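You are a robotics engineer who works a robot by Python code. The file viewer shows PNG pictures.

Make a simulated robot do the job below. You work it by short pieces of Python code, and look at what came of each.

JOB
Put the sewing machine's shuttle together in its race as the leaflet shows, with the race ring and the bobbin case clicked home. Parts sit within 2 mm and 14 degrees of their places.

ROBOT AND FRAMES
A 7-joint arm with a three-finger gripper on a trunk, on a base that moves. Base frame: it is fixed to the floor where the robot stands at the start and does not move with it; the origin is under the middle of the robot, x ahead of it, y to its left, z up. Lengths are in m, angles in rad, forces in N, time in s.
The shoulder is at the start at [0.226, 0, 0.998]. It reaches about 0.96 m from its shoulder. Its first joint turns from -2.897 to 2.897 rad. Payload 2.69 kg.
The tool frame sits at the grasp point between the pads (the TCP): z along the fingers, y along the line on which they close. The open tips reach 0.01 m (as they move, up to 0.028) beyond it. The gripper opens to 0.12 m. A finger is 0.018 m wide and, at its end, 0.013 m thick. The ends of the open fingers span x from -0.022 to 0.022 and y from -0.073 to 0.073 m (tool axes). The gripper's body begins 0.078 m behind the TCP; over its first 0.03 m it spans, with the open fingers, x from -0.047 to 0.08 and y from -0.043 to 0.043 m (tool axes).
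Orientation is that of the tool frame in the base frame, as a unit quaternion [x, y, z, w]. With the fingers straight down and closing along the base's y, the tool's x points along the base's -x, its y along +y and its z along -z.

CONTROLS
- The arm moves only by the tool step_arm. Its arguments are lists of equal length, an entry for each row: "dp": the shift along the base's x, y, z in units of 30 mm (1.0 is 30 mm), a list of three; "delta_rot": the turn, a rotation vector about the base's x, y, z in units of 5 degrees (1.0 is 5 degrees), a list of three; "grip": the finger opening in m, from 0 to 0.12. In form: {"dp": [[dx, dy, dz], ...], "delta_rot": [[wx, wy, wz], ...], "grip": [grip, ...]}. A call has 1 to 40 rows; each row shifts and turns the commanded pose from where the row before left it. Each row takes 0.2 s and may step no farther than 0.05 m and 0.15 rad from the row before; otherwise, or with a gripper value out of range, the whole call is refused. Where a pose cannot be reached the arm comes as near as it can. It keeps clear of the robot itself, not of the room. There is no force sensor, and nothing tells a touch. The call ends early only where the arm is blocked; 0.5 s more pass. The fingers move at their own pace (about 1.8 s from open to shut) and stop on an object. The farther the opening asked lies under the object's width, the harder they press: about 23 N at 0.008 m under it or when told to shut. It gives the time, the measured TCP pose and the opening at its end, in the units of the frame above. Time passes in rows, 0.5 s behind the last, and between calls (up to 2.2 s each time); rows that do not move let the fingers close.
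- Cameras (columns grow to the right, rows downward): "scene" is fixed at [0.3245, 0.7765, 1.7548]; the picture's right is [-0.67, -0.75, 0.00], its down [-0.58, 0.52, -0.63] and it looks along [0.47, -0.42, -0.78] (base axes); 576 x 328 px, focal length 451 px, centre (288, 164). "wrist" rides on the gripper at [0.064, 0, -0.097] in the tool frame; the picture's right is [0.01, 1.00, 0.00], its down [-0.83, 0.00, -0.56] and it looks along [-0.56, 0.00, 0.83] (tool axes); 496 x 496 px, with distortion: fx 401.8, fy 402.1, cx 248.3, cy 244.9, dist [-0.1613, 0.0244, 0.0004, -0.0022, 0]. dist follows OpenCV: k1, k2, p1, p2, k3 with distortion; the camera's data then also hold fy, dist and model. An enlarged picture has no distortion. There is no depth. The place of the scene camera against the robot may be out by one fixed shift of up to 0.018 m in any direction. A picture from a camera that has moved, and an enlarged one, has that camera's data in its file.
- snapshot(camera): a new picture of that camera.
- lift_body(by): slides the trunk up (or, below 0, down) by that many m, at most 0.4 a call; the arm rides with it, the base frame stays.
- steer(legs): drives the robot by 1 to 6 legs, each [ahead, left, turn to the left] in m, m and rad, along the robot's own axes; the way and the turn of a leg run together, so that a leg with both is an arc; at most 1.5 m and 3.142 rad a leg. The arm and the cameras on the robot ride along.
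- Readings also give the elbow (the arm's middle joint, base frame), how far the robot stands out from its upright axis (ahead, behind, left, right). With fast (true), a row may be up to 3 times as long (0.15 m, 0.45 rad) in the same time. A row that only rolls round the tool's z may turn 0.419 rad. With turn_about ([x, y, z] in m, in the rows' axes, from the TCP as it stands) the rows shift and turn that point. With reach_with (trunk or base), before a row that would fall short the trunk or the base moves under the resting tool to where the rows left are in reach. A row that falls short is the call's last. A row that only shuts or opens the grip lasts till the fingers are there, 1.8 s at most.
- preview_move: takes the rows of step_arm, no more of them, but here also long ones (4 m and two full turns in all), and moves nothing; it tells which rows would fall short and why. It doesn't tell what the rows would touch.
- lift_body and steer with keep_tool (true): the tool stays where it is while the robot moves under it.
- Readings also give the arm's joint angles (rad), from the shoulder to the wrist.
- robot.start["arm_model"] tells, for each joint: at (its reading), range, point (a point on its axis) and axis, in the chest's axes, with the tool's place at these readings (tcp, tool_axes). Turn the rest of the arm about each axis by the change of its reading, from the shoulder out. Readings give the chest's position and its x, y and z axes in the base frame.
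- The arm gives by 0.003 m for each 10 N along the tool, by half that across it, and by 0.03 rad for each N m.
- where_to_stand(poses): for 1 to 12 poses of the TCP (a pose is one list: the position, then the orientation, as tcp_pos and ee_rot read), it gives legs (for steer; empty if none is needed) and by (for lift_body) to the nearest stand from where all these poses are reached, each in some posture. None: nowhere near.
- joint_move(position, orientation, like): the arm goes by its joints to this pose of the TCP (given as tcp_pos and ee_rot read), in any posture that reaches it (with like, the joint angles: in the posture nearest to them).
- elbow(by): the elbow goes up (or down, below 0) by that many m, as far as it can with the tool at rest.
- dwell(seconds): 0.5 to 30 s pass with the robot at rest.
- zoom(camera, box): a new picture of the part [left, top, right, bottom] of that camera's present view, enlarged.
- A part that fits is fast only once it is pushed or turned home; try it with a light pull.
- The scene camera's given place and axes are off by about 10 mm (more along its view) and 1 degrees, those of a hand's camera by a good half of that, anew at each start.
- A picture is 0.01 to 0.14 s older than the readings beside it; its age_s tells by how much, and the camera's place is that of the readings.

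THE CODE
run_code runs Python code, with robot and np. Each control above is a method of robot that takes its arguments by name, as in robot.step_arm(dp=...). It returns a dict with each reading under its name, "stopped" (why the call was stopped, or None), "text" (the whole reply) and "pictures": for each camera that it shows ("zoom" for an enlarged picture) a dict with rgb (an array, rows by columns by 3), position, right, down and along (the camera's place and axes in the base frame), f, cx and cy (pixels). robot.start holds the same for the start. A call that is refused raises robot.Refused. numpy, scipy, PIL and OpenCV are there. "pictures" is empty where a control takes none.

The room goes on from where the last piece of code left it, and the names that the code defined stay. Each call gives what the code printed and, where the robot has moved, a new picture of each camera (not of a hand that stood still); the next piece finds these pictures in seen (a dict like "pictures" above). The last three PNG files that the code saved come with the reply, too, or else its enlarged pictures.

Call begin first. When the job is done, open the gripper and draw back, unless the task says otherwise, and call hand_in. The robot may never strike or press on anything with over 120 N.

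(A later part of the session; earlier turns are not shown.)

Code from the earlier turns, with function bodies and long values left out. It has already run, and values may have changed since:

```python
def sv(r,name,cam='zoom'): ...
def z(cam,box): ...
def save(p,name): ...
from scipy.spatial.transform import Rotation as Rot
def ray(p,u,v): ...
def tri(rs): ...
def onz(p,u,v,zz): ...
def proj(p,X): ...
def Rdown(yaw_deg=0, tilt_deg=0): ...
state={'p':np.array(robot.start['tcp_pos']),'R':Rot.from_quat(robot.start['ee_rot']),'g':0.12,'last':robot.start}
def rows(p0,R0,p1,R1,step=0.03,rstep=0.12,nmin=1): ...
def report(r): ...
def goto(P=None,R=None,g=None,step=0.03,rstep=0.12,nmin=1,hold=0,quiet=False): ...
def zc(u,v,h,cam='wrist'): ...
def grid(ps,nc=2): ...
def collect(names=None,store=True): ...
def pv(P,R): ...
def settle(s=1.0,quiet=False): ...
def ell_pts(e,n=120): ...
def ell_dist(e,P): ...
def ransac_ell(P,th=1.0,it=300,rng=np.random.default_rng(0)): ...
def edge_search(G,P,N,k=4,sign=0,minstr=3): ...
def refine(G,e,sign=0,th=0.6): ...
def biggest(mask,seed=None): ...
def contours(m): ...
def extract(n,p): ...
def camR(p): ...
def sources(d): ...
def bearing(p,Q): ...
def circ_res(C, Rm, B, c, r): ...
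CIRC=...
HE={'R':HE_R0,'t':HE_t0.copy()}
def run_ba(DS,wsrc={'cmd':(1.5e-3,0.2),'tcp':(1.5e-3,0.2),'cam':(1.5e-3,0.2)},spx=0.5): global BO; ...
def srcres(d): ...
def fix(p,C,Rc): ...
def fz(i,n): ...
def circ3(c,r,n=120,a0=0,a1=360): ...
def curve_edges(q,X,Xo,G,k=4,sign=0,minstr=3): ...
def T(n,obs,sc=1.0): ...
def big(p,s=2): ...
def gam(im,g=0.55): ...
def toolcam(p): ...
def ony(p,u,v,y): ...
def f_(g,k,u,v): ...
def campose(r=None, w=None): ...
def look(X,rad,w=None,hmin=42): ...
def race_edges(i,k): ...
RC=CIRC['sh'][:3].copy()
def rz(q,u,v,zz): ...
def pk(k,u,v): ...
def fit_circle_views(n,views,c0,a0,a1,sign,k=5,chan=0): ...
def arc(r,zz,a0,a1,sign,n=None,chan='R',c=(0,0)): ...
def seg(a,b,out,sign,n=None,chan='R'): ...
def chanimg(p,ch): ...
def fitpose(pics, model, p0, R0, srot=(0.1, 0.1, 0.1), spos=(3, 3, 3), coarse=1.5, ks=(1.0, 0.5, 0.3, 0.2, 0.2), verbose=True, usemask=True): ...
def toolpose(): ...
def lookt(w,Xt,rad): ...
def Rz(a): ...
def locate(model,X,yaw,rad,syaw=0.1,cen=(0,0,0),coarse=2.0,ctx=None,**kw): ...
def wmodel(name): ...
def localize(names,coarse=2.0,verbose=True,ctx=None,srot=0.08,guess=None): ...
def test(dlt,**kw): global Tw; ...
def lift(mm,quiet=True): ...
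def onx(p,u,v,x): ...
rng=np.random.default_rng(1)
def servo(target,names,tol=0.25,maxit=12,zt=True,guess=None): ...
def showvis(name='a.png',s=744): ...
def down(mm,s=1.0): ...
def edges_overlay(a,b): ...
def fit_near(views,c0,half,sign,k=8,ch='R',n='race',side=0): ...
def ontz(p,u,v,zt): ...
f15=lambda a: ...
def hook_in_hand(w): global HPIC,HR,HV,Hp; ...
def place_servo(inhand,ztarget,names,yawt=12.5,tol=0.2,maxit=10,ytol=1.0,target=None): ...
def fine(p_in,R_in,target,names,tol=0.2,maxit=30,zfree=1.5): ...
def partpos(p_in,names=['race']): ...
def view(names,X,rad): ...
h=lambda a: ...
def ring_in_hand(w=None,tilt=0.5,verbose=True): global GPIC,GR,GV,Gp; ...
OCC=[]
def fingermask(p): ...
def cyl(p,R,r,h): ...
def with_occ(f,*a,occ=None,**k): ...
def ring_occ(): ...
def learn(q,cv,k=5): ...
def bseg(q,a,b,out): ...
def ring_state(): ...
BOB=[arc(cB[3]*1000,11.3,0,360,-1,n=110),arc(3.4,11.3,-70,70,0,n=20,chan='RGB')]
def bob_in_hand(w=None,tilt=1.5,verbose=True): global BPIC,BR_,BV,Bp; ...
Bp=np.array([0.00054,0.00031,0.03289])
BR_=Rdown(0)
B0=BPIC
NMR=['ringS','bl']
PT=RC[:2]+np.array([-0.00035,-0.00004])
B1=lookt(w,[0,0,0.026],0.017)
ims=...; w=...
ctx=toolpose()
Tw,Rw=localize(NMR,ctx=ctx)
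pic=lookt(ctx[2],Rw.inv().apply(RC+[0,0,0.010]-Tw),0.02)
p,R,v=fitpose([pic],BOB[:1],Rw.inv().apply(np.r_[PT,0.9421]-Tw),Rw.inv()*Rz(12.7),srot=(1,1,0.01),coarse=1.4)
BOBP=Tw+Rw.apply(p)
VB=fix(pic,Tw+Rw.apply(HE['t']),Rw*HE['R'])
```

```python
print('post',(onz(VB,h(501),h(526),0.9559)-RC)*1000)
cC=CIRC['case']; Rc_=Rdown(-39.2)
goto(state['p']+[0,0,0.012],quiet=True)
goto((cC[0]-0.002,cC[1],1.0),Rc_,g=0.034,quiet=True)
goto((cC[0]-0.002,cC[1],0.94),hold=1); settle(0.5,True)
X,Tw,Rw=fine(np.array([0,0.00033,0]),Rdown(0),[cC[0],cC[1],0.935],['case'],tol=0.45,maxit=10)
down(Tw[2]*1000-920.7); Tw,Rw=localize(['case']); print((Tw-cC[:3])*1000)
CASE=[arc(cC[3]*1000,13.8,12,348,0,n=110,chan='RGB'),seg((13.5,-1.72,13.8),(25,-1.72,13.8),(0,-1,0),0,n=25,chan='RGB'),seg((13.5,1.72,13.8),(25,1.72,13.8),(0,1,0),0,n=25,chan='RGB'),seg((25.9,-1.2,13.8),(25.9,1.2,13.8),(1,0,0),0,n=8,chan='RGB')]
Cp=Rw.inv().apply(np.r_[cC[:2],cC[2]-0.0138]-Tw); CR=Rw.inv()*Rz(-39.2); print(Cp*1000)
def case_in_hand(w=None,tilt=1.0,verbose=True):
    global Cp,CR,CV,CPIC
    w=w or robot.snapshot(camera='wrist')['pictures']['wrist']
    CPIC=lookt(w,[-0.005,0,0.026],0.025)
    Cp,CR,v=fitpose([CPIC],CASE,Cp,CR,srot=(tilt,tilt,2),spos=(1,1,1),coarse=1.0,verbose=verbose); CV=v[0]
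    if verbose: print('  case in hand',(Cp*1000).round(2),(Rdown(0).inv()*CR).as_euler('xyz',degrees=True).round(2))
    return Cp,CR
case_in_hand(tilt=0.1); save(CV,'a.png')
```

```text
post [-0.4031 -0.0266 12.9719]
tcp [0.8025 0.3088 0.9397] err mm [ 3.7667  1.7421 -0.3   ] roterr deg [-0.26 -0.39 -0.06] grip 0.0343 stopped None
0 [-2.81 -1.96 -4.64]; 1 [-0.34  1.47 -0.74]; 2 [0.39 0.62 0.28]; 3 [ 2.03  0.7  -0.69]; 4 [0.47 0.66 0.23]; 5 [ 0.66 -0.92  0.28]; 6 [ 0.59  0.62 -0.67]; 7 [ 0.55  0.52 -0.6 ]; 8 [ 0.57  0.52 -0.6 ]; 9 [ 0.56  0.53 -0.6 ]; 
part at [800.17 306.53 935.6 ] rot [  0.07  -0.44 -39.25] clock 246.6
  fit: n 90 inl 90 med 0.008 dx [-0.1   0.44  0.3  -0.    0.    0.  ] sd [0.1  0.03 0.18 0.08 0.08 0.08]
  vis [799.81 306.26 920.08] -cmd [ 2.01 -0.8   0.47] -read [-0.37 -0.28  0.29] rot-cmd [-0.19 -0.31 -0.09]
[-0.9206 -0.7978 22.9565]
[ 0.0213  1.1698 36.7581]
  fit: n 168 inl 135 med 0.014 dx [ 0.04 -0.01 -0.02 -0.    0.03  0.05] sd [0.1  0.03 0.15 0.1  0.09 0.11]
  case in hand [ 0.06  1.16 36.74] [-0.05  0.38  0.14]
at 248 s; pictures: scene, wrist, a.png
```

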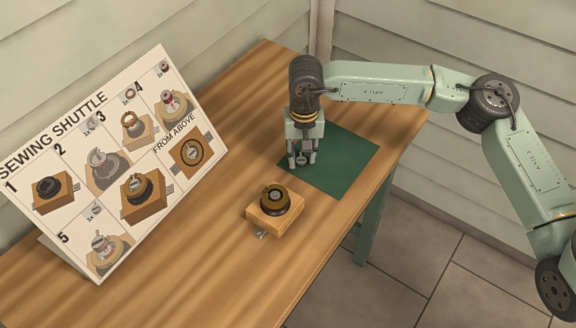

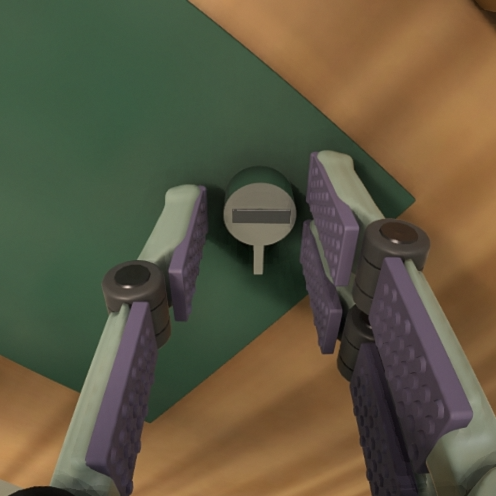

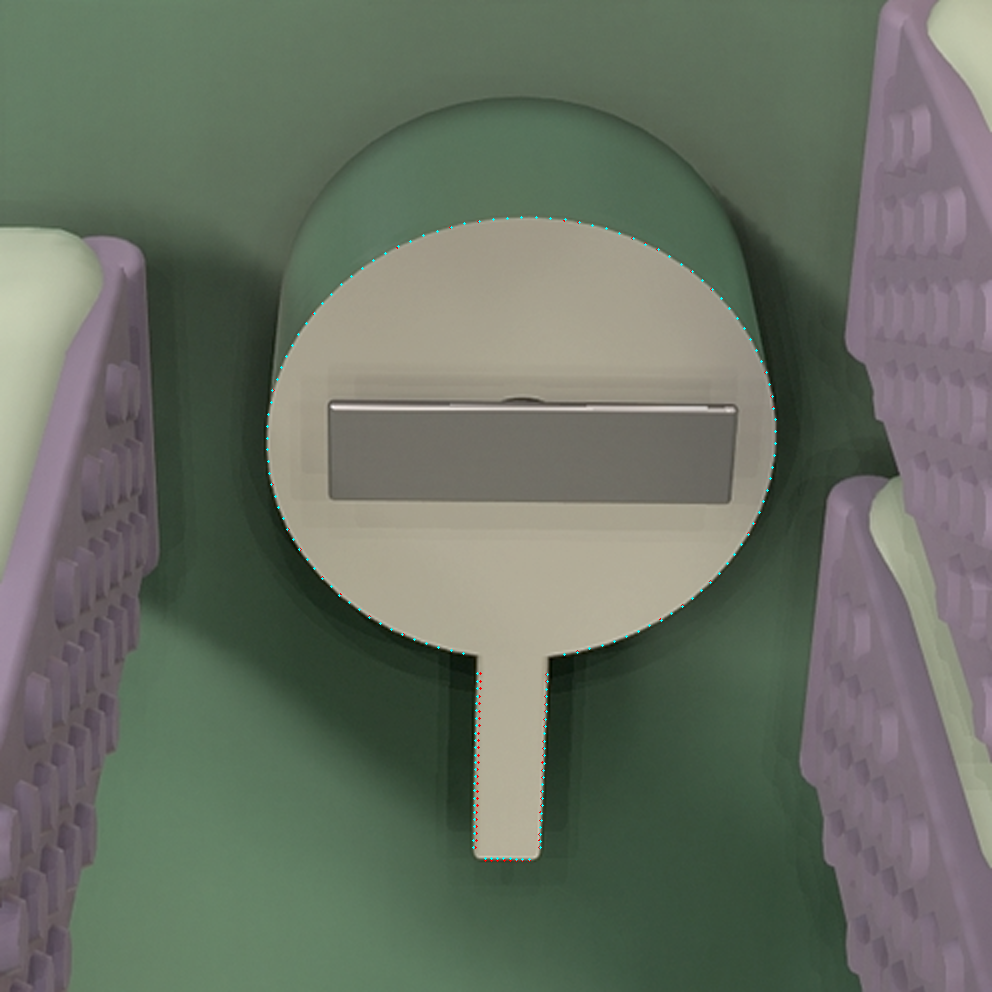

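```python
CASE[1]=seg((13.5,-1.8,13.8),(25,-1.8,13.8),(0,-1,0),0,n=25,chan='RGB'); CASE[2]=seg((13.5,1.8,13.8),(25,1.8,13.8),(0,1,0),0,n=25,chan='RGB')
X,Tw,Rw=fine(np.array([0.0002,0.00033,0]),Rdown(0),[cC[0],cC[1],0.9208],['case'],tol=0.45,maxit=14,zfree=0.6)
Cp=Rw.inv().apply(np.r_[cC[:2],cC[2]-0.0138]-Tw); case_in_hand(tilt=0.1)
goto(g=0.028,hold=1); r=goto(g=0.017,hold=3); r=settle(0.5)
case_in_hand(); c0=CV
goto(state['p']+[0,0,0.015],step=0.005,hold=1); case_in_hand(); C0=CPIC
save(np.hstack([c0,CV]),'a.png')
```

```text
0 [0.87 0.42 0.72]; 1 [-0.62  0.37 -0.3 ]; 2 [-0.5   0.39 -0.24]; 3 [-0.47  0.31  0.61]; 4 [-0.52  0.39  0.78]; 5 [-0.4  -1.18  0.78]; 6 [ 0.27 -0.2  -0.3 ]; 
part at [800.46 307.26 921.1 ] rot [  0.11  -0.37 -39.28] clock 251.4
  fit: n 168 inl 168 med 0.014 dx [ 0.03 -0.01  0.03 -0.    0.02 -0.13] sd [0.1  0.03 0.15 0.1  0.09 0.09]
  case in hand [ 0.13  0.27 37.8 ] [-0.06  0.4   0.01]
tcp [0.8003 0.3078 0.92  ] err mm [ 2.7     0.1957 -0.6202] roterr deg [-0.15 -0.43 -0.06] grip 0.0284 stopped None
tcp [0.8003 0.3078 0.9198] err mm [ 2.7     0.1957 -0.8202] roterr deg [-0.15 -0.43 -0.06] grip 0.0245 stopped None
tcp [0.8003 0.3078 0.9198] err mm [ 2.7     0.1957 -0.8202] roterr deg [-0.15 -0.43 -0.06] grip 0.0245 stopped None
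  fit: n 147 inl 147 med 0.016 dx [-0.34  0.04 -0.39  0.02  0.23  0.  ] sd [0.21 0.08 0.27 0.33 0.28 0.1 ]
  case in hand [-0.21  0.31 37.41] [-0.04  0.63  0.01]
tcp [0.7999 0.3067 0.935 ] err mm [ 2.3    -0.9043 -0.6202] roterr deg [-0.15 -0.43 -0.06] grip 0.0245 stopped None
  fit: n 150 inl 148 med 0.013 dx [-0.02  0.02  0.04  0.06  0.01 -0.  ] sd [0.2  0.08 0.26 0.33 0.27 0.1 ]
  case in hand [-0.22  0.33 37.45] [0.02 0.64 0.01]
at 255 s; pictures: scene, wrist, a.png
```

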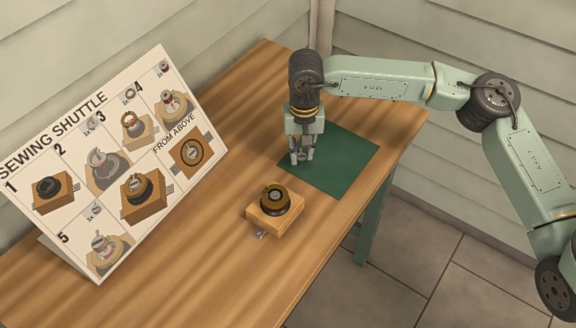

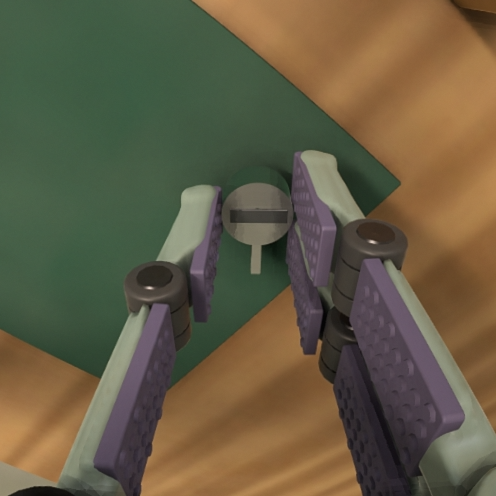

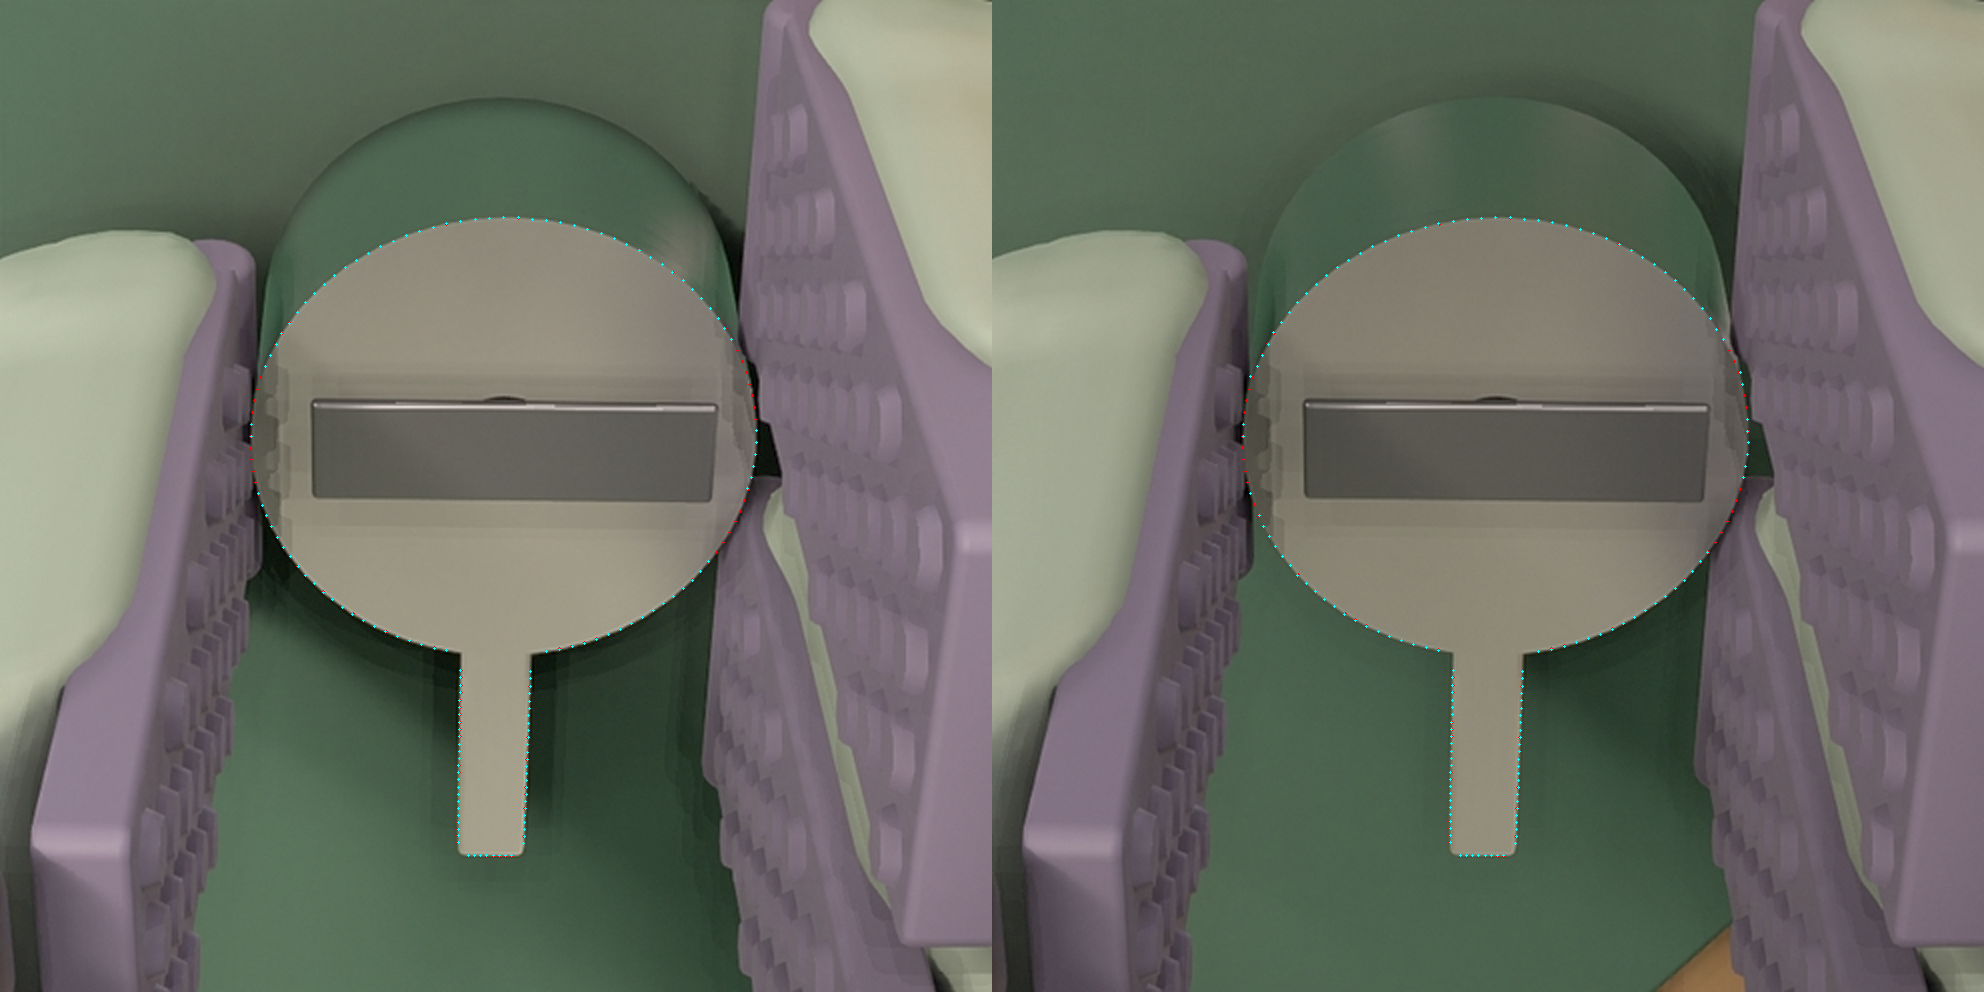

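```python
Cp0,CR0=Cp.copy(),CR
goto(state['p']+[0,0,0.08],step=0.02,quiet=True)
goto((RC[0]-0.0025,RC[1]-0.0005,1.015),Rdown(12.7),step=0.015,rstep=0.08); settle(0.5,True)
case_in_hand(); save(np.hstack([CV,big(edges_overlay(C0,CPIC),2)]),'a.png')
OCC[:]=[cyl(Cp,CR,0.013,0.014)]
Tw,Rw=localize(NMR); print((Tw+Rw.apply(Cp)-RC)*1000,(Rw*CR).as_euler('xyz',degrees=True)); OCC[:]=[]
```

```text
tcp [0.7374 0.4418 1.0157] err mm [ 1.8288 -2.2038  0.7   ] roterr deg [-0.09 -0.24 -0.3 ] grip 0.0245 stopped None
  fit: n 150 inl 147 med 0.014 dx [-0.05 -0.02  0.09 -0.07 -0.03  0.02] sd [0.2  0.08 0.26 0.33 0.27 0.1 ]
  case in hand [-0.28  0.3  37.54] [-0.05  0.61  0.03]
  fit: n 392 inl 377 med 0.018 dx [-0.08 -0.7  -0.77 -0.05  0.07 -0.06] sd [0.02 0.01 0.09 0.03 0.03 0.05]
  vis [ 737.31  441.72 1015.83] -cmd [ 1.74 -2.28  0.83] -read [-0.31  0.6  -0.77] rot-cmd [ 0.01 -0.38 -0.14]
[-0.3035 -2.4204 35.3631] [-0.1229  0.2366 12.5878]
at 260 s; pictures: scene, wrist, a.png
```

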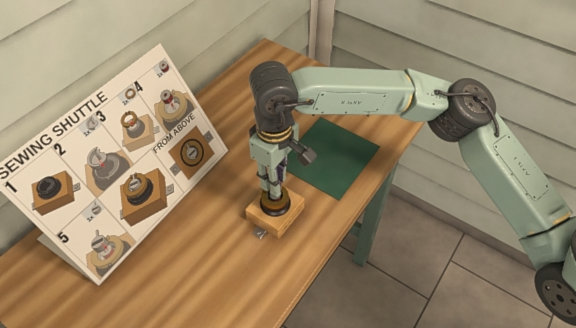

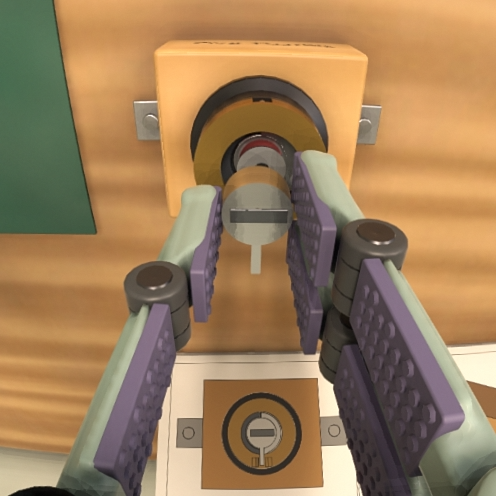

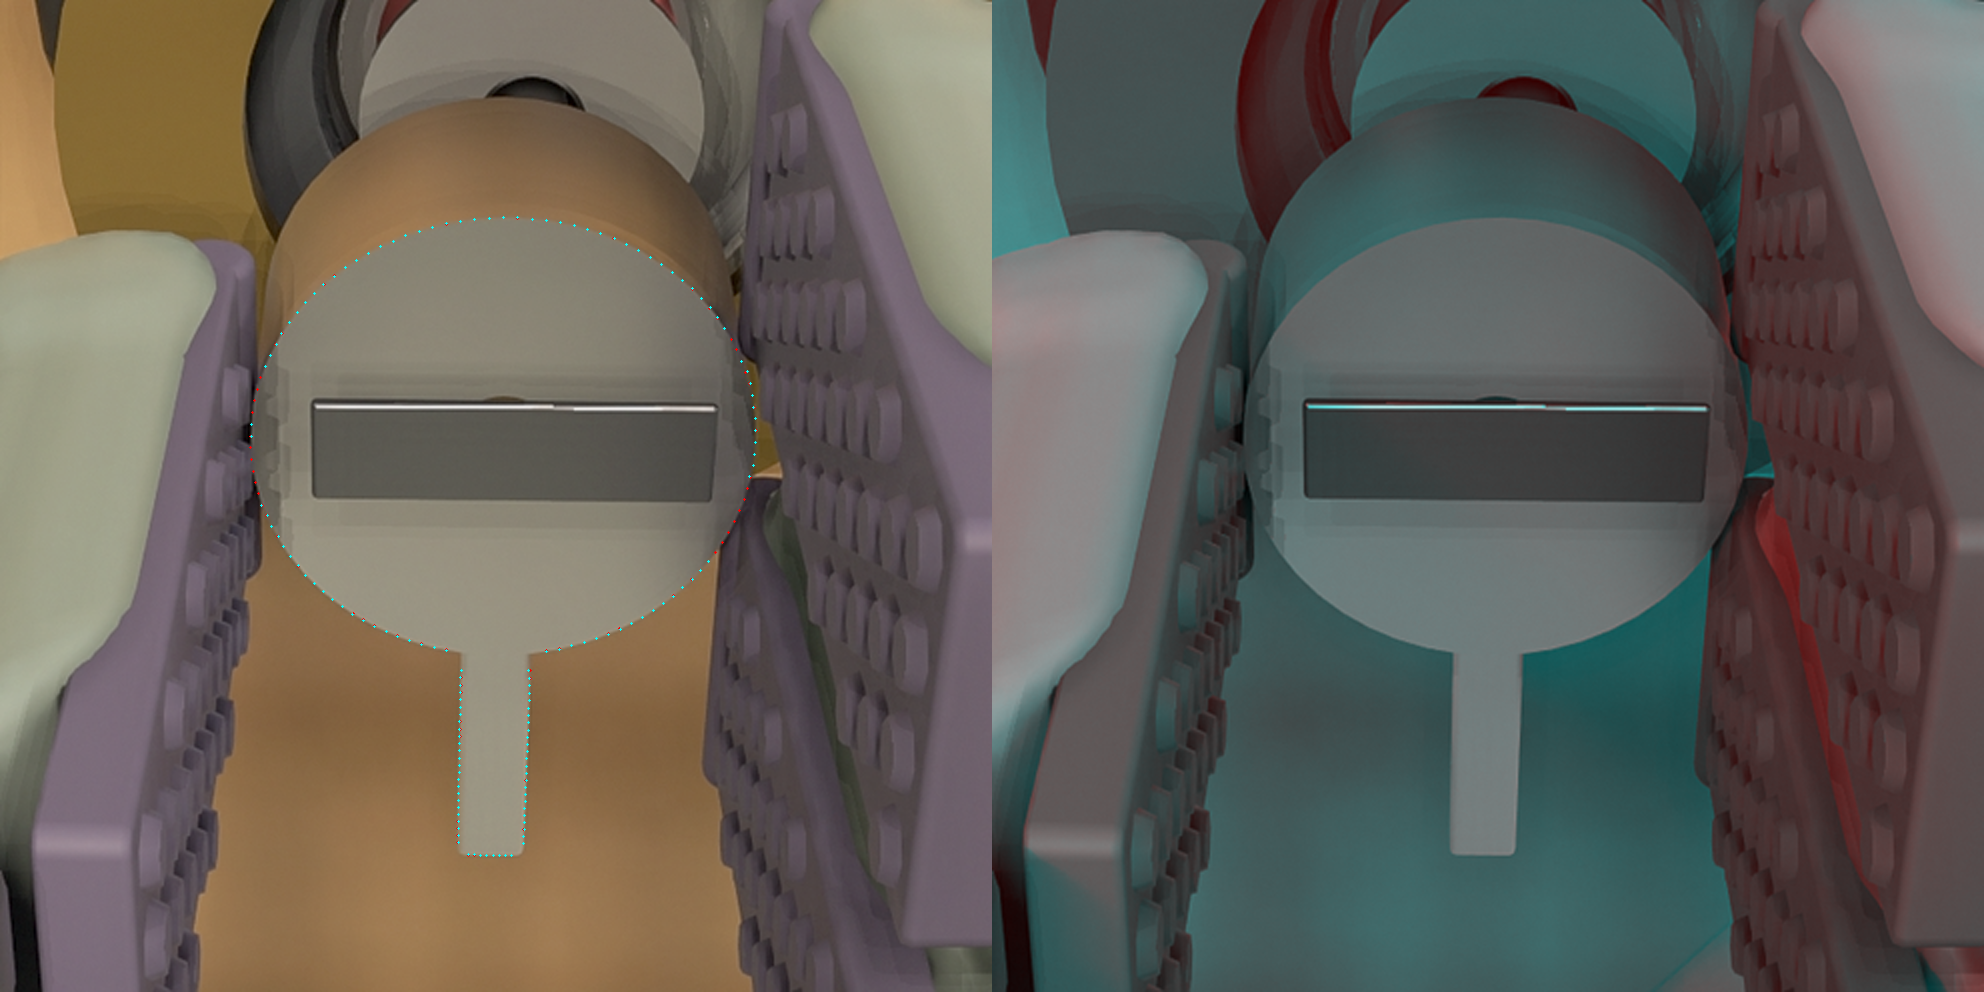

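```python
Cp=np.array([-0.00024,0.00031,0.0375]); C1=CPIC
OCC[:]=[cyl(Cp,CR,0.013,0.014)]
X,Tw,Rw=fine(Cp,CR,np.r_[RC[:2]+[-0.00042,0.00003],0.959],NMR,tol=0.2,maxit=40,zfree=1.5)
w=robot.snapshot(camera='wrist')['pictures']['wrist']; C2=lookt(w,[-0.005,0,0.026],0.025)
save(np.hstack([state['vis'][0],big(C2,2)]),'a.png')
```

```text
0 [ -0.07   2.45 -19.34]; 1 [-1.2  -1.35 -0.13]; 2 [-0.1  -0.3   1.35]; 3 [-0.18 -0.18  0.48]; 4 [-0.11 -0.3   0.37]; 5 [-0.1  -0.29  0.39]; 6 [-0.11 -0.3   0.41]; 7 [-0.11 -0.28  0.41]; 8 [0.61 0.42 0.56]; 9 [0.57 0.48 0.42]; 10 [ 0.56  0.54 -0.57]; 11 [ 0.53  0.5  -0.53]; 12 [-0.16 -0.21 -0.65]; 13 [-0.14 -0.24 -0.47]; 14 [-0.11 -0.25 -0.5 ]; 15 [0.62 0.43 0.56]; 16 [-0.12 -0.24  0.44]; 17 [-0.09 -0.29  0.59]; 18 [-0.17 -0.18 -0.28]; 19 [-0.08 -0.28 -0.4 ]; 20 [-0.08 -0.29 -0.37]; 21 [-0.09 -0.27 -0.37]; 22 [0.68 0.4  0.69]; 23 [0.59 0.47 0.64]; 24 [0.58 0.47 0.62]; 25 [-0.19 -0.21 -0.32]; 26 [-0.11 -0.27 -0.32]; 27 [ 0.69  0.44 -0.29]; 28 [-0.02  0.88  0.64]; 29 [-0.85  0.39  0.72]; 30 [-0.96  0.47  0.06]; 31 [-0.01 -0.32 -0.13]; 32 [-0.08 -0.25 -0.16]; 33 [-0.08 -0.24 -0.12]; 34 [-0.08 -0.24 -0.13]; 35 [0.66 0.33 1.07]; 36 [-0.09 -0.25 -0.06]; 37 [0.64 0.36 0.17]; 38 [-0.82  0.41 -0.11]; 39 [-0.1  -0.33 -0.87]; 
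part at [737.75 444.86 959.87] rot [-0.11  0.26 12.63] clock 280.6
at 281 s; pictures: scene, wrist, a.png
```

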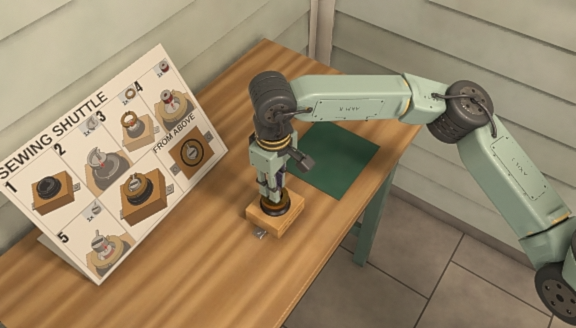

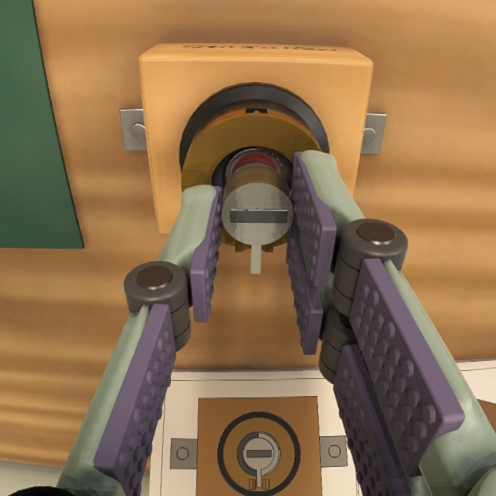

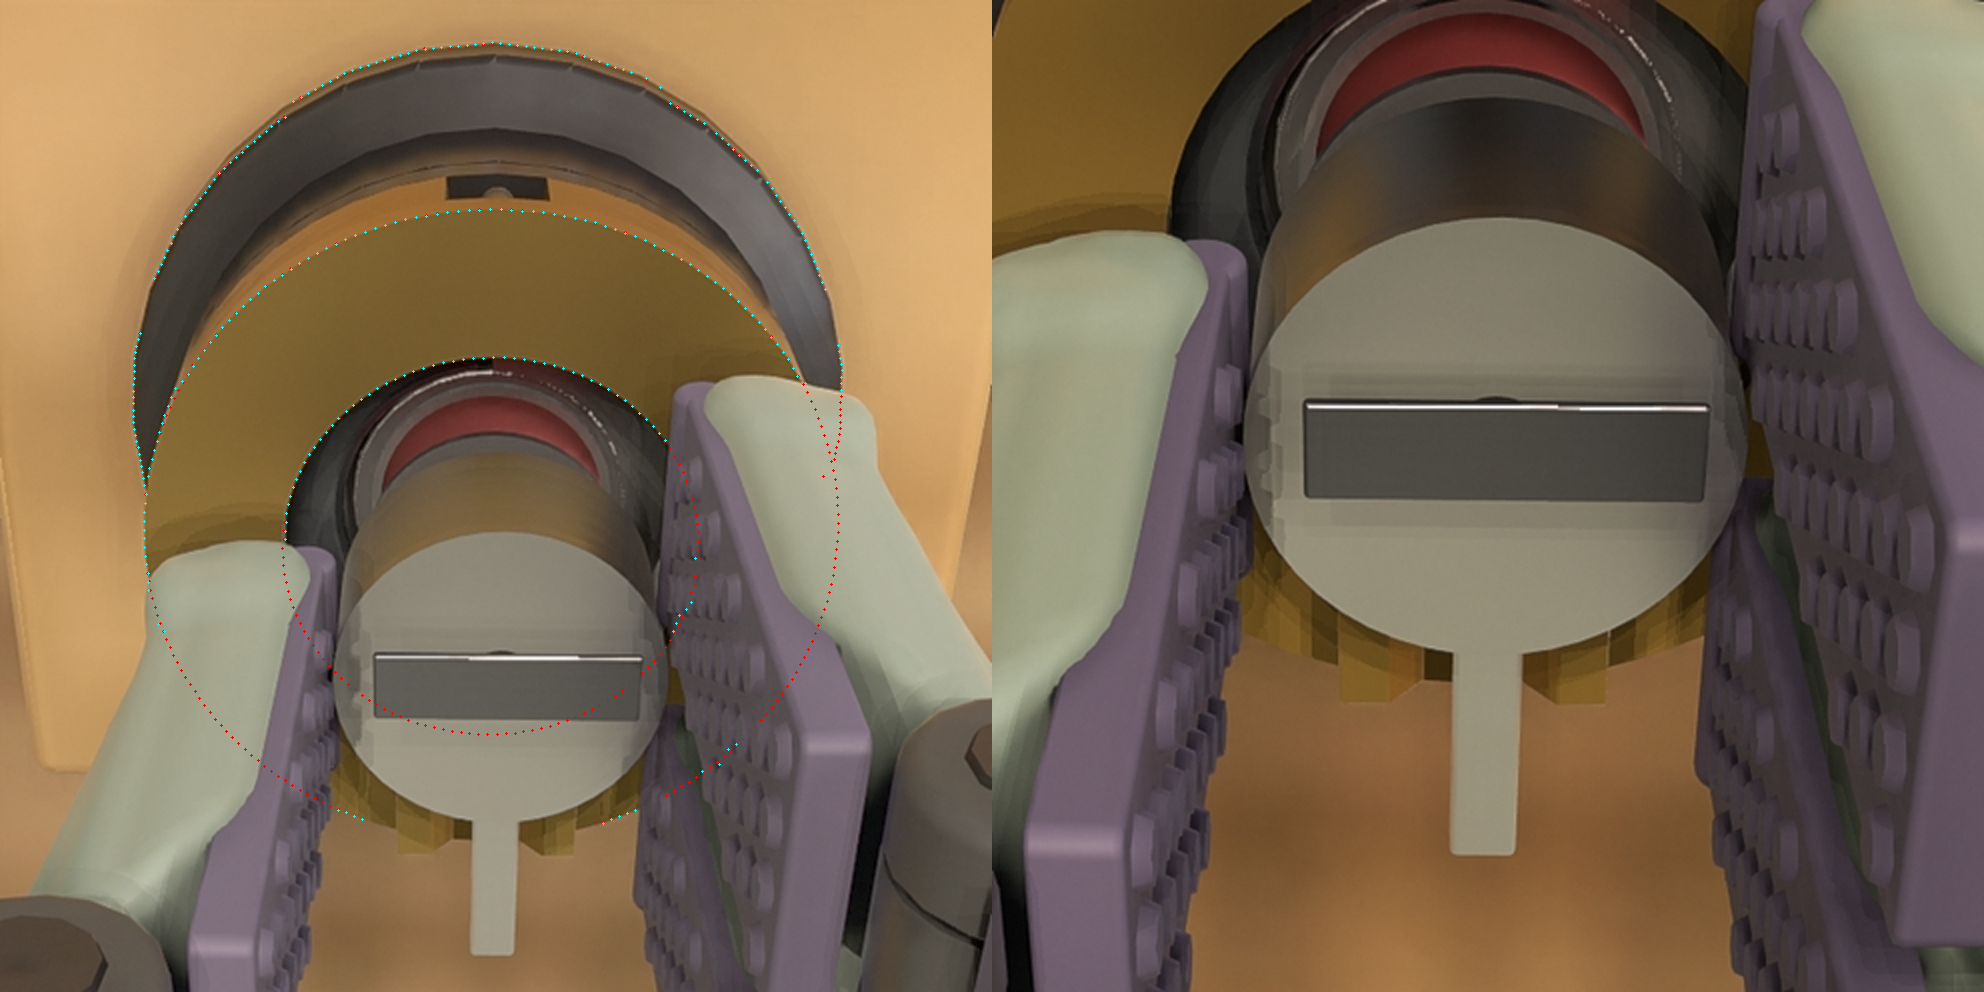

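```python
def fine2(p_in,R_in,target,names,tol=0.2,maxit=30,zfree=1.5,dith=0.15):
    target=np.array(target,float); offs=[]; Rn=state['R']
    for it in range(maxit):
        Tw,Rw=localize(names,verbose=False); X=Tw+Rw.apply(p_in); e=(target-X)*1000; offs.append(X-state['p'])
        print(it,e.round(2),end='; ')
        if (np.hypot(e[0],e[1])<tol and abs(e[2])<zfree) or it==maxit-1: break
        wts=0.7**np.arange(len(offs))[::-1]
        new=target-np.average(offs,0,wts)+np.r_[rng.normal(0,0.00005,2),rng.normal(0,0.0003)]
        goto(new,Rot.from_rotvec(np.radians(rng.normal(0,dith,3)))*Rn,quiet=True,hold=1,step=0.008)
    print('\npart at',(X*1000).round(2),'rot',(Rw*R_in).as_euler('xyz',degrees=True).round(2),'clock',state['last']['clock'])
    return X,Tw,Rw
X,Tw,Rw=fine2(Cp,CR,np.r_[RC[:2]+[-0.00038,0.00003],0.9595],NMR,tol=0.2,maxit=35,zfree=1.6)
```

```text
0 [-0.06 -0.33 -0.36]; 1 [0.76 0.23 1.61]; 2 [0.52 0.5  0.91]; 3 [ 0.06 -0.33  0.94]; 4 [ 0.1  -0.22 -0.42]; 5 [-0.1  -0.25 -0.69]; 6 [ 0.57  0.23 -0.56]; 7 [-0.56  0.18 -0.27]; 8 [ 0.66  0.26 -0.23]; 9 [ 0.69  0.27 -0.31]; 10 [-0.06 -0.48 -0.28]; 11 [-0.02 -0.52  0.78]; 12 [-0.04 -0.45  0.8 ]; 13 [-0.04 -0.47  0.78]; 14 [-0.85  0.29  0.8 ]; 15 [-0.79  0.23  0.83]; 16 [-0.81  0.32 -0.11]; 17 [-0.06 -0.35 -0.1 ]; 18 [ 0.75  0.25 -0.14]; 19 [ 0.69  0.25 -0.09]; 20 [-0.06 -0.52  0.05]; 21 [ 0.11 -0.62 -0.12]; 22 [-0.52  0.74  0.04]; 23 [-0.5   0.69  0.14]; 24 [-1.18 -0.09  0.18]; 25 [-0.04 -0.97 -0.57]; 26 [ 0.24 -0.49 -0.08]; 27 [ 0.32 -0.57 -0.13]; 28 [-0.36 -0.38  0.85]; 29 [0.29 0.7  0.09]; 30 [ 0.2   0.7  -0.82]; 31 [-0.45 -0.06  0.12]; 32 [-0.54 -0.05 -0.8 ]; 33 [ 0.18  0.72 -0.1 ]; 34 [ 0.26  0.55 -0.11]; 
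part at [737.43 443.98 959.61] rot [ 0.28  0.5  12.65] clock 298.6
at 299 s; pictures: scene, wrist, 1428_zoom.png, 1431_zoom.png, 1432_zoom.png
```

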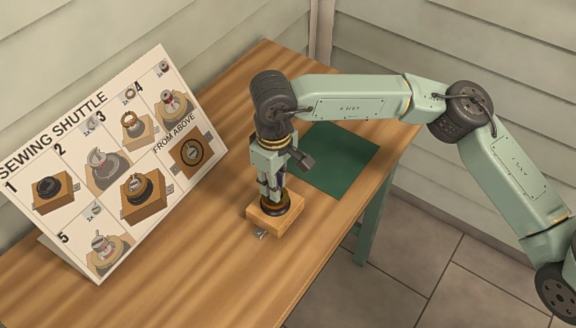

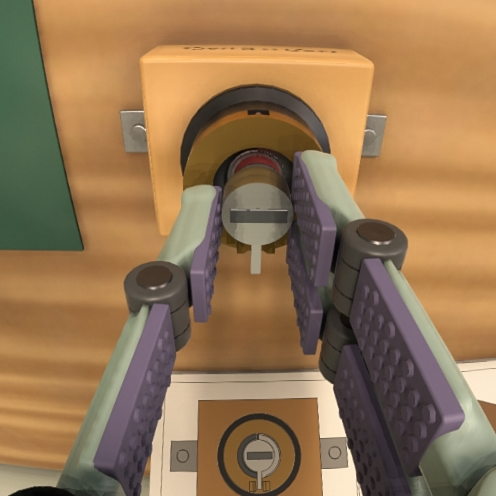

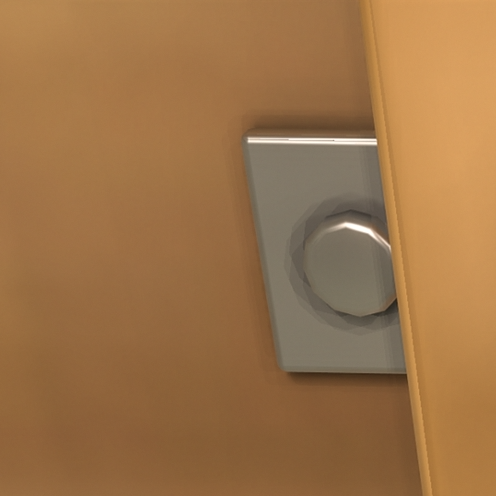

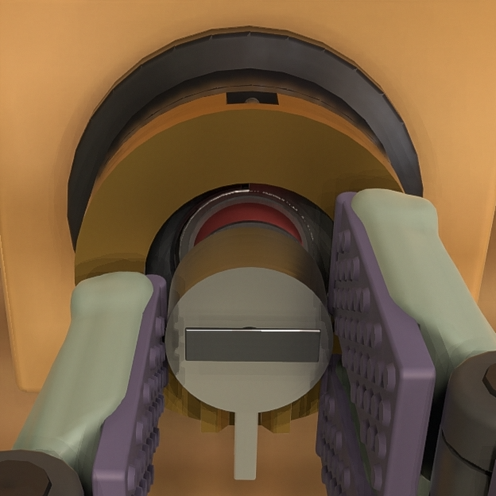

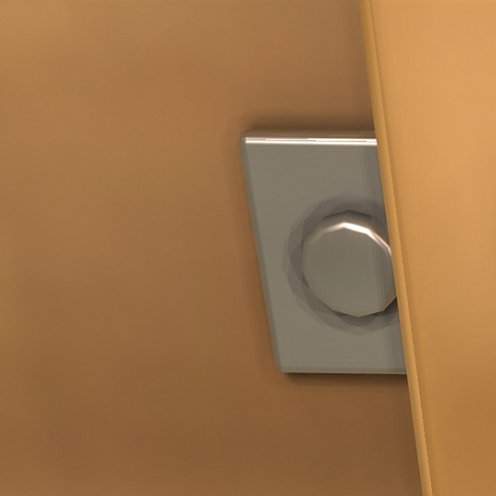

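```python
state_R=Rot.from_rotvec(np.radians([0.05,-0.2,0.1]))*Rdown(12.7)
def fine3(p_in,R_in,txy,zlo,zhi,names,tol=0.2,maxit=30,Rn=None):
    offs=[]; Rn=Rn or state['R']
    for it in range(maxit):
        Tw,Rw=localize(names,verbose=False); X=Tw+Rw.apply(p_in); e=(txy-X[:2])*1000; offs.append(X-state['p'])
        print(it,e.round(2),round(X[2]*1000,1),end='; ')
        if (np.hypot(e[0],e[1])<tol and it>0) or it==maxit-1: break
        wts=0.75**np.arange(len(offs))[::-1]
        goto(np.r_[txy,rng.uniform(zlo,zhi)]-np.average(offs,0,wts),Rn,quiet=True,hold=1,step=0.008)
    print('\npart at',((X-RC)*1000).round(2),'rot',(Rw*R_in).as_euler('xyz',degrees=True).round(2),'clock',state['last']['clock'])
    return X,Tw,Rw
X,Tw,Rw=fine3(Cp,CR,RC[:2]+[-0.00038,0.00003],0.959,0.968,NMR,tol=0.22,maxit=35,Rn=state_R)
```

```text
0 [0.26 0.55] 959.6; 1 [-0.42 -0.11] 963.8; 2 [ 0.23 -0.63] 961.5; 3 [ 0.56 -0.23] 960.0; 4 [ 0.47 -0.19] 966.4; 5 [ 0.26 -0.21] 965.1; 6 [-0.5   0.59] 961.0; 7 [0.06 0.07] 967.2; 
part at [-0.44 -0.04 24.29] rot [-0.07  0.21 12.66] clock 302.5
at 303 s; pictures: scene, wrist, 1460_zoom.png, 1463_zoom.png, 1464_zoom.png
```

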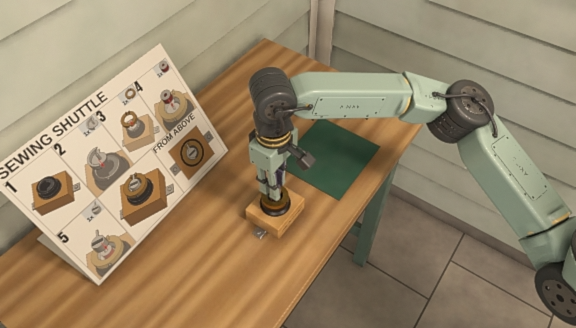

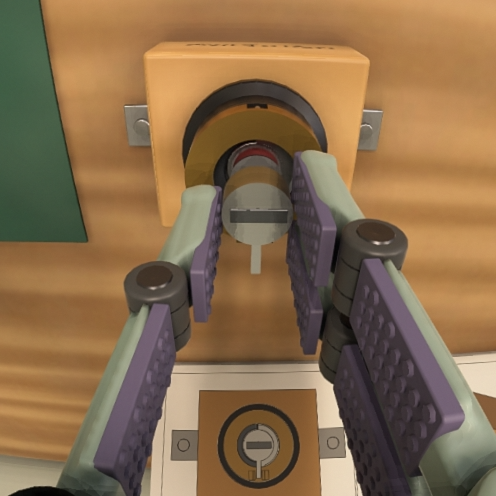

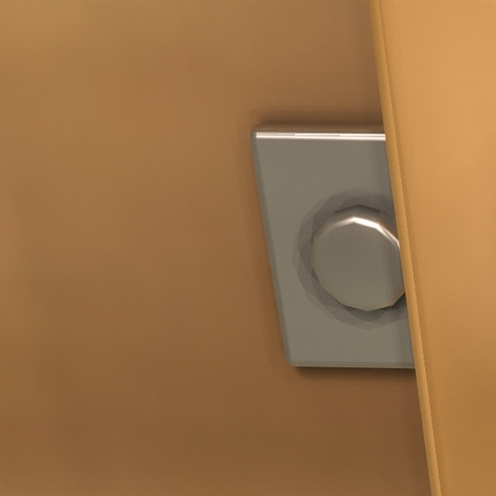

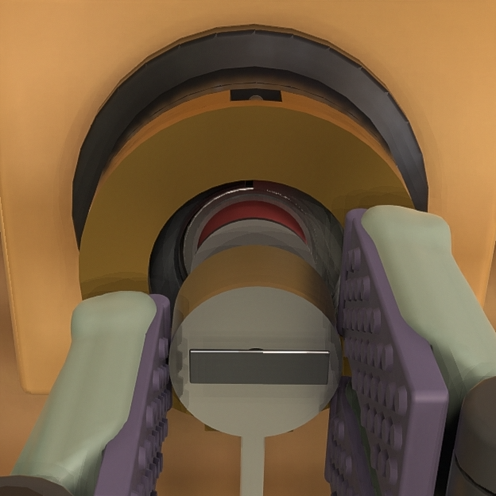

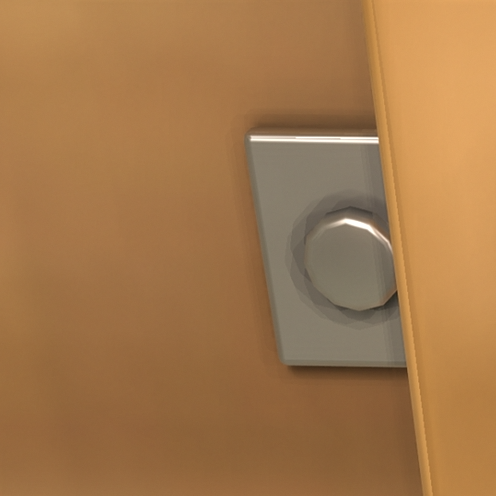

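```python
def case_state():
    ctx=toolpose(); OCC[:]=[cyl(Cp,CR,0.013,0.014)]; Tw,Rw=localize(NMR,verbose=False,ctx=ctx); OCC[:]=[]
    case_in_hand(ctx[2],tilt=1.0,verbose=False)
    X=Tw+Rw.apply(Cp); print('case xy',((X-RC)[:2]*1000).round(2),'z',round(X[2]*1000,2),'rot',(Rw*CR).as_euler('xyz',degrees=True).round(2),'in hand',(Cp*1000).round(2),'tool-cmd',((Tw-state['p'])*1000).round(2),'grip',state['last']['grip_width'])
    return X,(Tw-state['p'])*1000
X,o0=case_state(); ims=[]
for mm in (12.0,2.5,3.5,3.0,2.0):
    down(mm,0.8); X,o=case_state(); ims.append(CPIC['rgb'])
    if o[2]-o0[2]>1.2 or Cp[2]<0.0366: print('contact?'); break
save(grid(ims,3),'a.png')
```

```text
case xy [-0.41 -0.05] z 967.18 rot [-0.12  0.21 12.65] in hand [-0.27  0.29 37.54] tool-cmd [ 1.5  -1.81  0.8 ] grip 0.0245
case xy [-0.62 -0.14] z 955.28 rot [-0.12  0.23 12.7 ] in hand [-0.23  0.29 37.47] tool-cmd [ 1.33 -1.91  0.83] grip 0.0245
case xy [-0.56 -0.25] z 953.01 rot [-0.15  0.26 12.7 ] in hand [-0.23  0.29 37.46] tool-cmd [ 1.41 -1.99  1.05] grip 0.0245
case xy [-0.64 -0.27] z 949.55 rot [-0.14  0.28 12.69] in hand [-0.21  0.29 37.44] tool-cmd [ 1.35 -2.01  1.07] grip 0.0245
case xy [-0.71 -0.22] z 946.16 rot [-0.14  0.3  12.7 ] in hand [-0.18  0.29 37.37] tool-cmd [ 1.31 -1.95  0.62] grip 0.0245
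case xy [-0.71 -0.24] z 944.1 rot [-0.2   0.33 12.76] in hand [-0.17  0.27 37.37] tool-cmd [ 1.33 -1.93  0.56] grip 0.0245
at 310 s; pictures: scene, wrist, a.png
```

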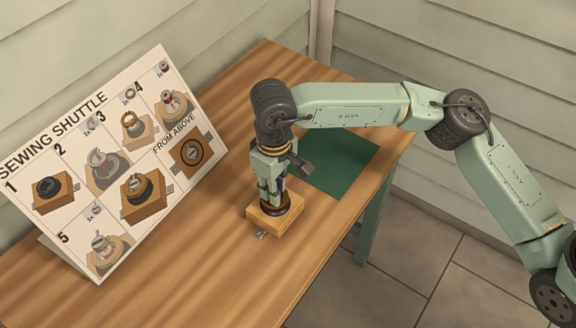

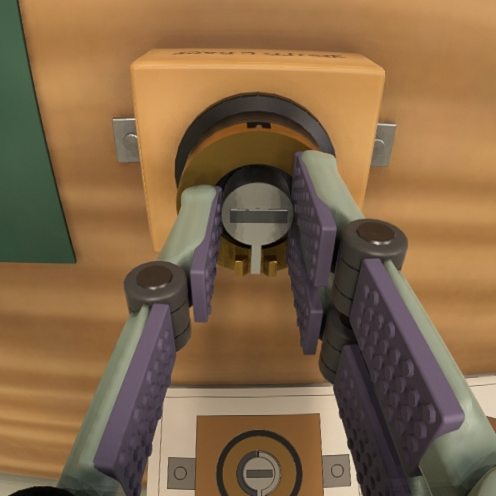

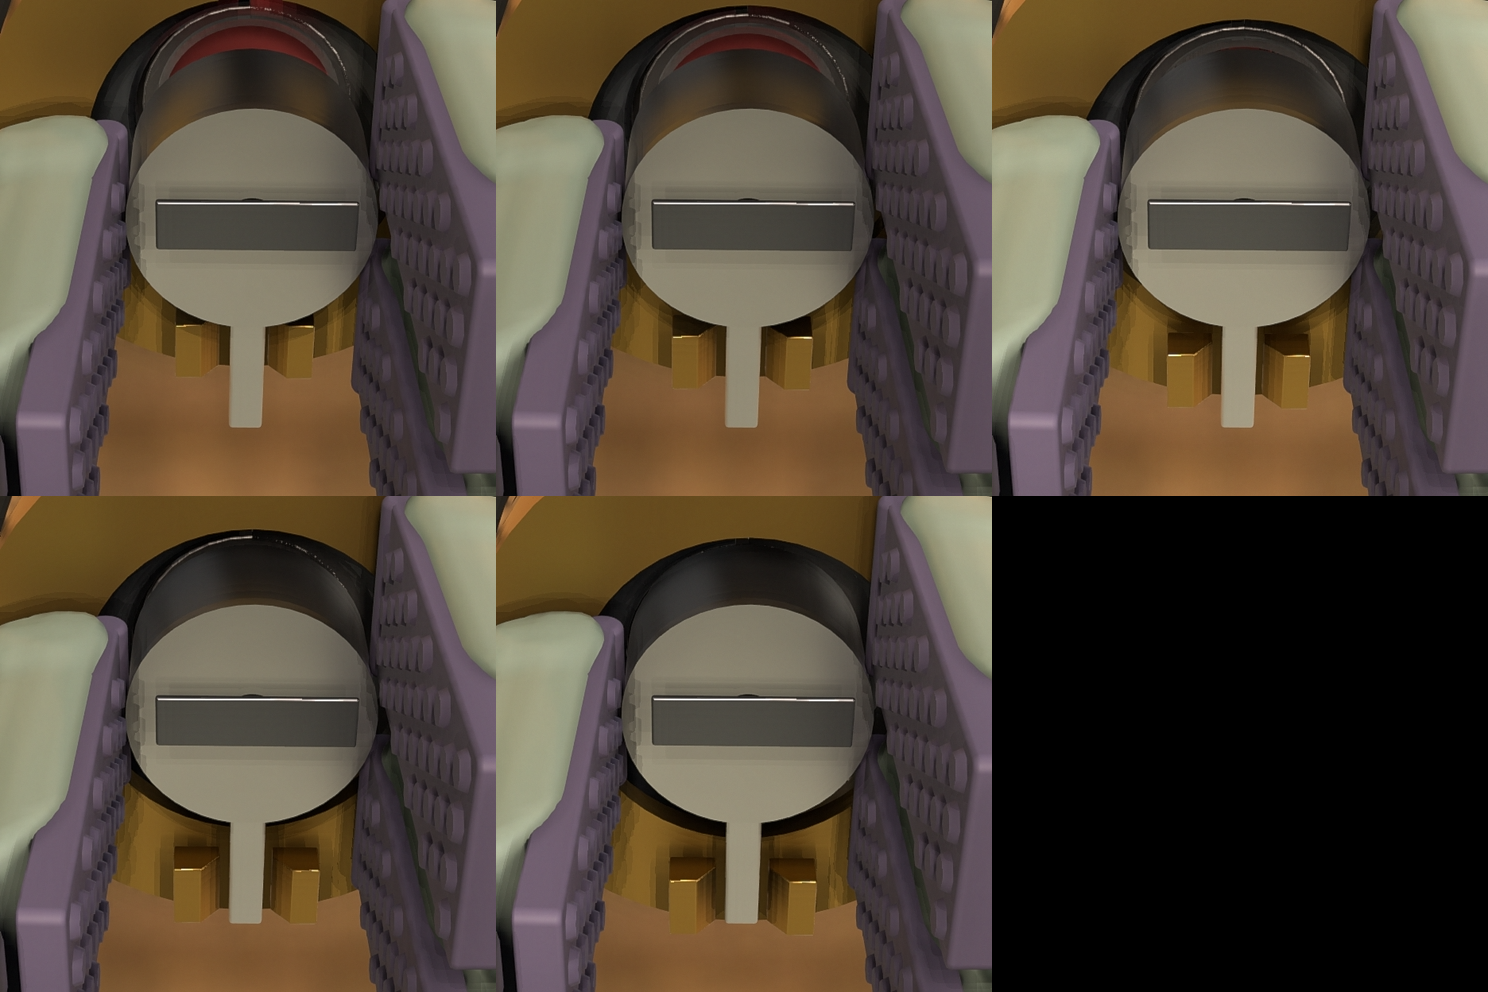

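```python
ims=[]
for mm in (1.0,0.8,1.0):
    down(mm,0.8); X,o=case_state(); ims.append(CPIC['rgb'])
save(grid(ims,3),'a.png')
```

```text
case xy [-0.69 -0.11] z 943.52 rot [-0.17  0.44 12.75] in hand [-0.14  0.27 37.37] tool-cmd [ 1.38 -1.83  0.97] grip 0.0245
case xy [-0.65 -0.1 ] z 943.36 rot [-0.15  0.46 12.79] in hand [-0.13  0.27 37.36] tool-cmd [ 1.41 -1.83  1.61] grip 0.0245
case xy [-0.65 -0.09] z 943.3 rot [-0.09  0.34 12.78] in hand [-0.14  0.28 37.34] tool-cmd [ 1.39 -1.85  2.52] grip 0.0245
at 314 s; pictures: scene, wrist, a.png
```

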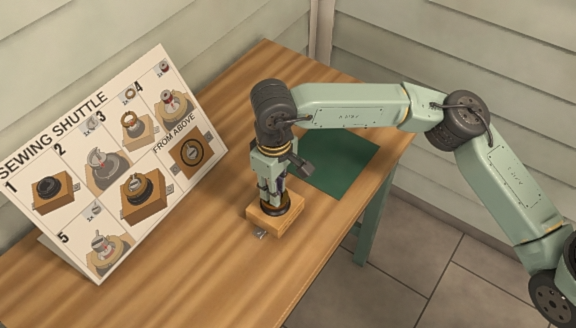

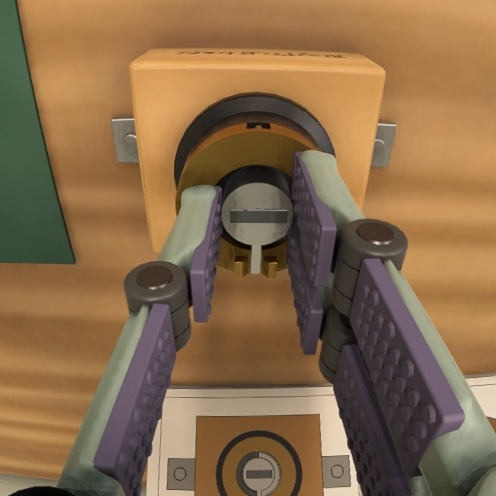

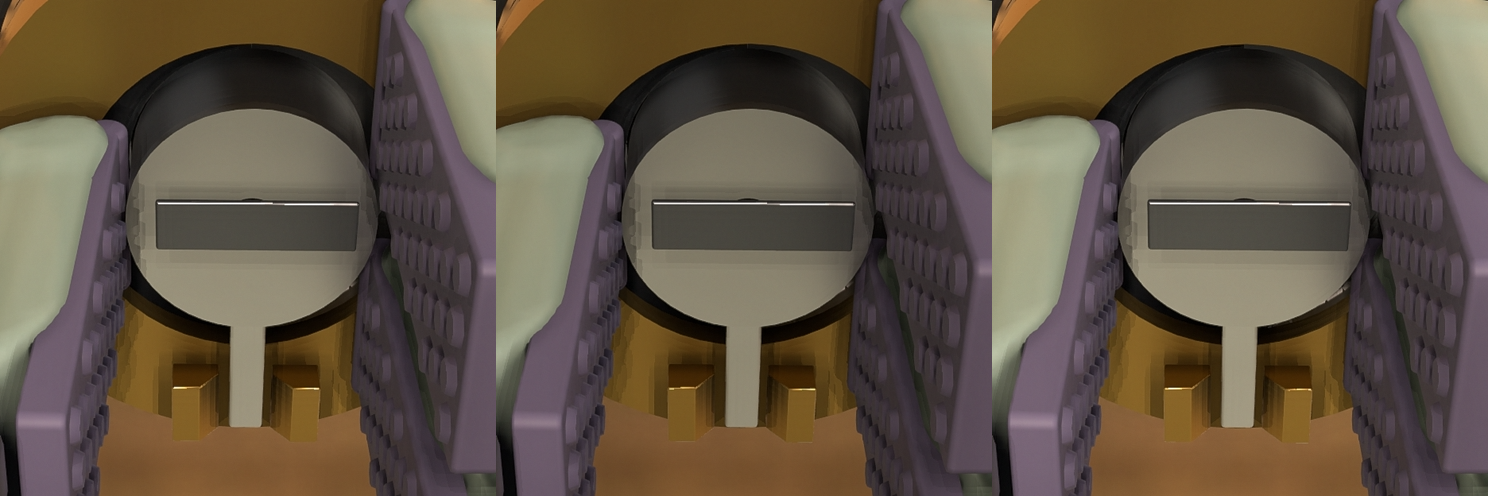

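```python
down(-1.9,0.8); X,o=case_state()
goto(g=0.031,hold=2,quiet=True); settle(0.5,True)
Cp=Cp+[0,0,0.0006]
X,o=case_state(); X,o=case_state(); save(CV,'a.png')
```

```text
case xy [-0.61 -0.09] z 943.42 rot [-0.17  0.31 12.75] in hand [-0.18  0.27 37.39] tool-cmd [ 1.42 -1.82  0.79] grip 0.0245
case xy [-0.11 -0.48] z 942.33 rot [-0.02  0.24 11.92] in hand [-0.62 -0.17 38.66] tool-cmd [ 1.38 -1.88  0.97] grip 0.0305
case xy [-0.07 -0.47] z 942.28 rot [-0.    0.18 11.92] in hand [-0.67 -0.16 38.72] tool-cmd [ 1.38 -1.88  0.98] grip 0.0305
at 317 s; pictures: scene, wrist, a.png
```

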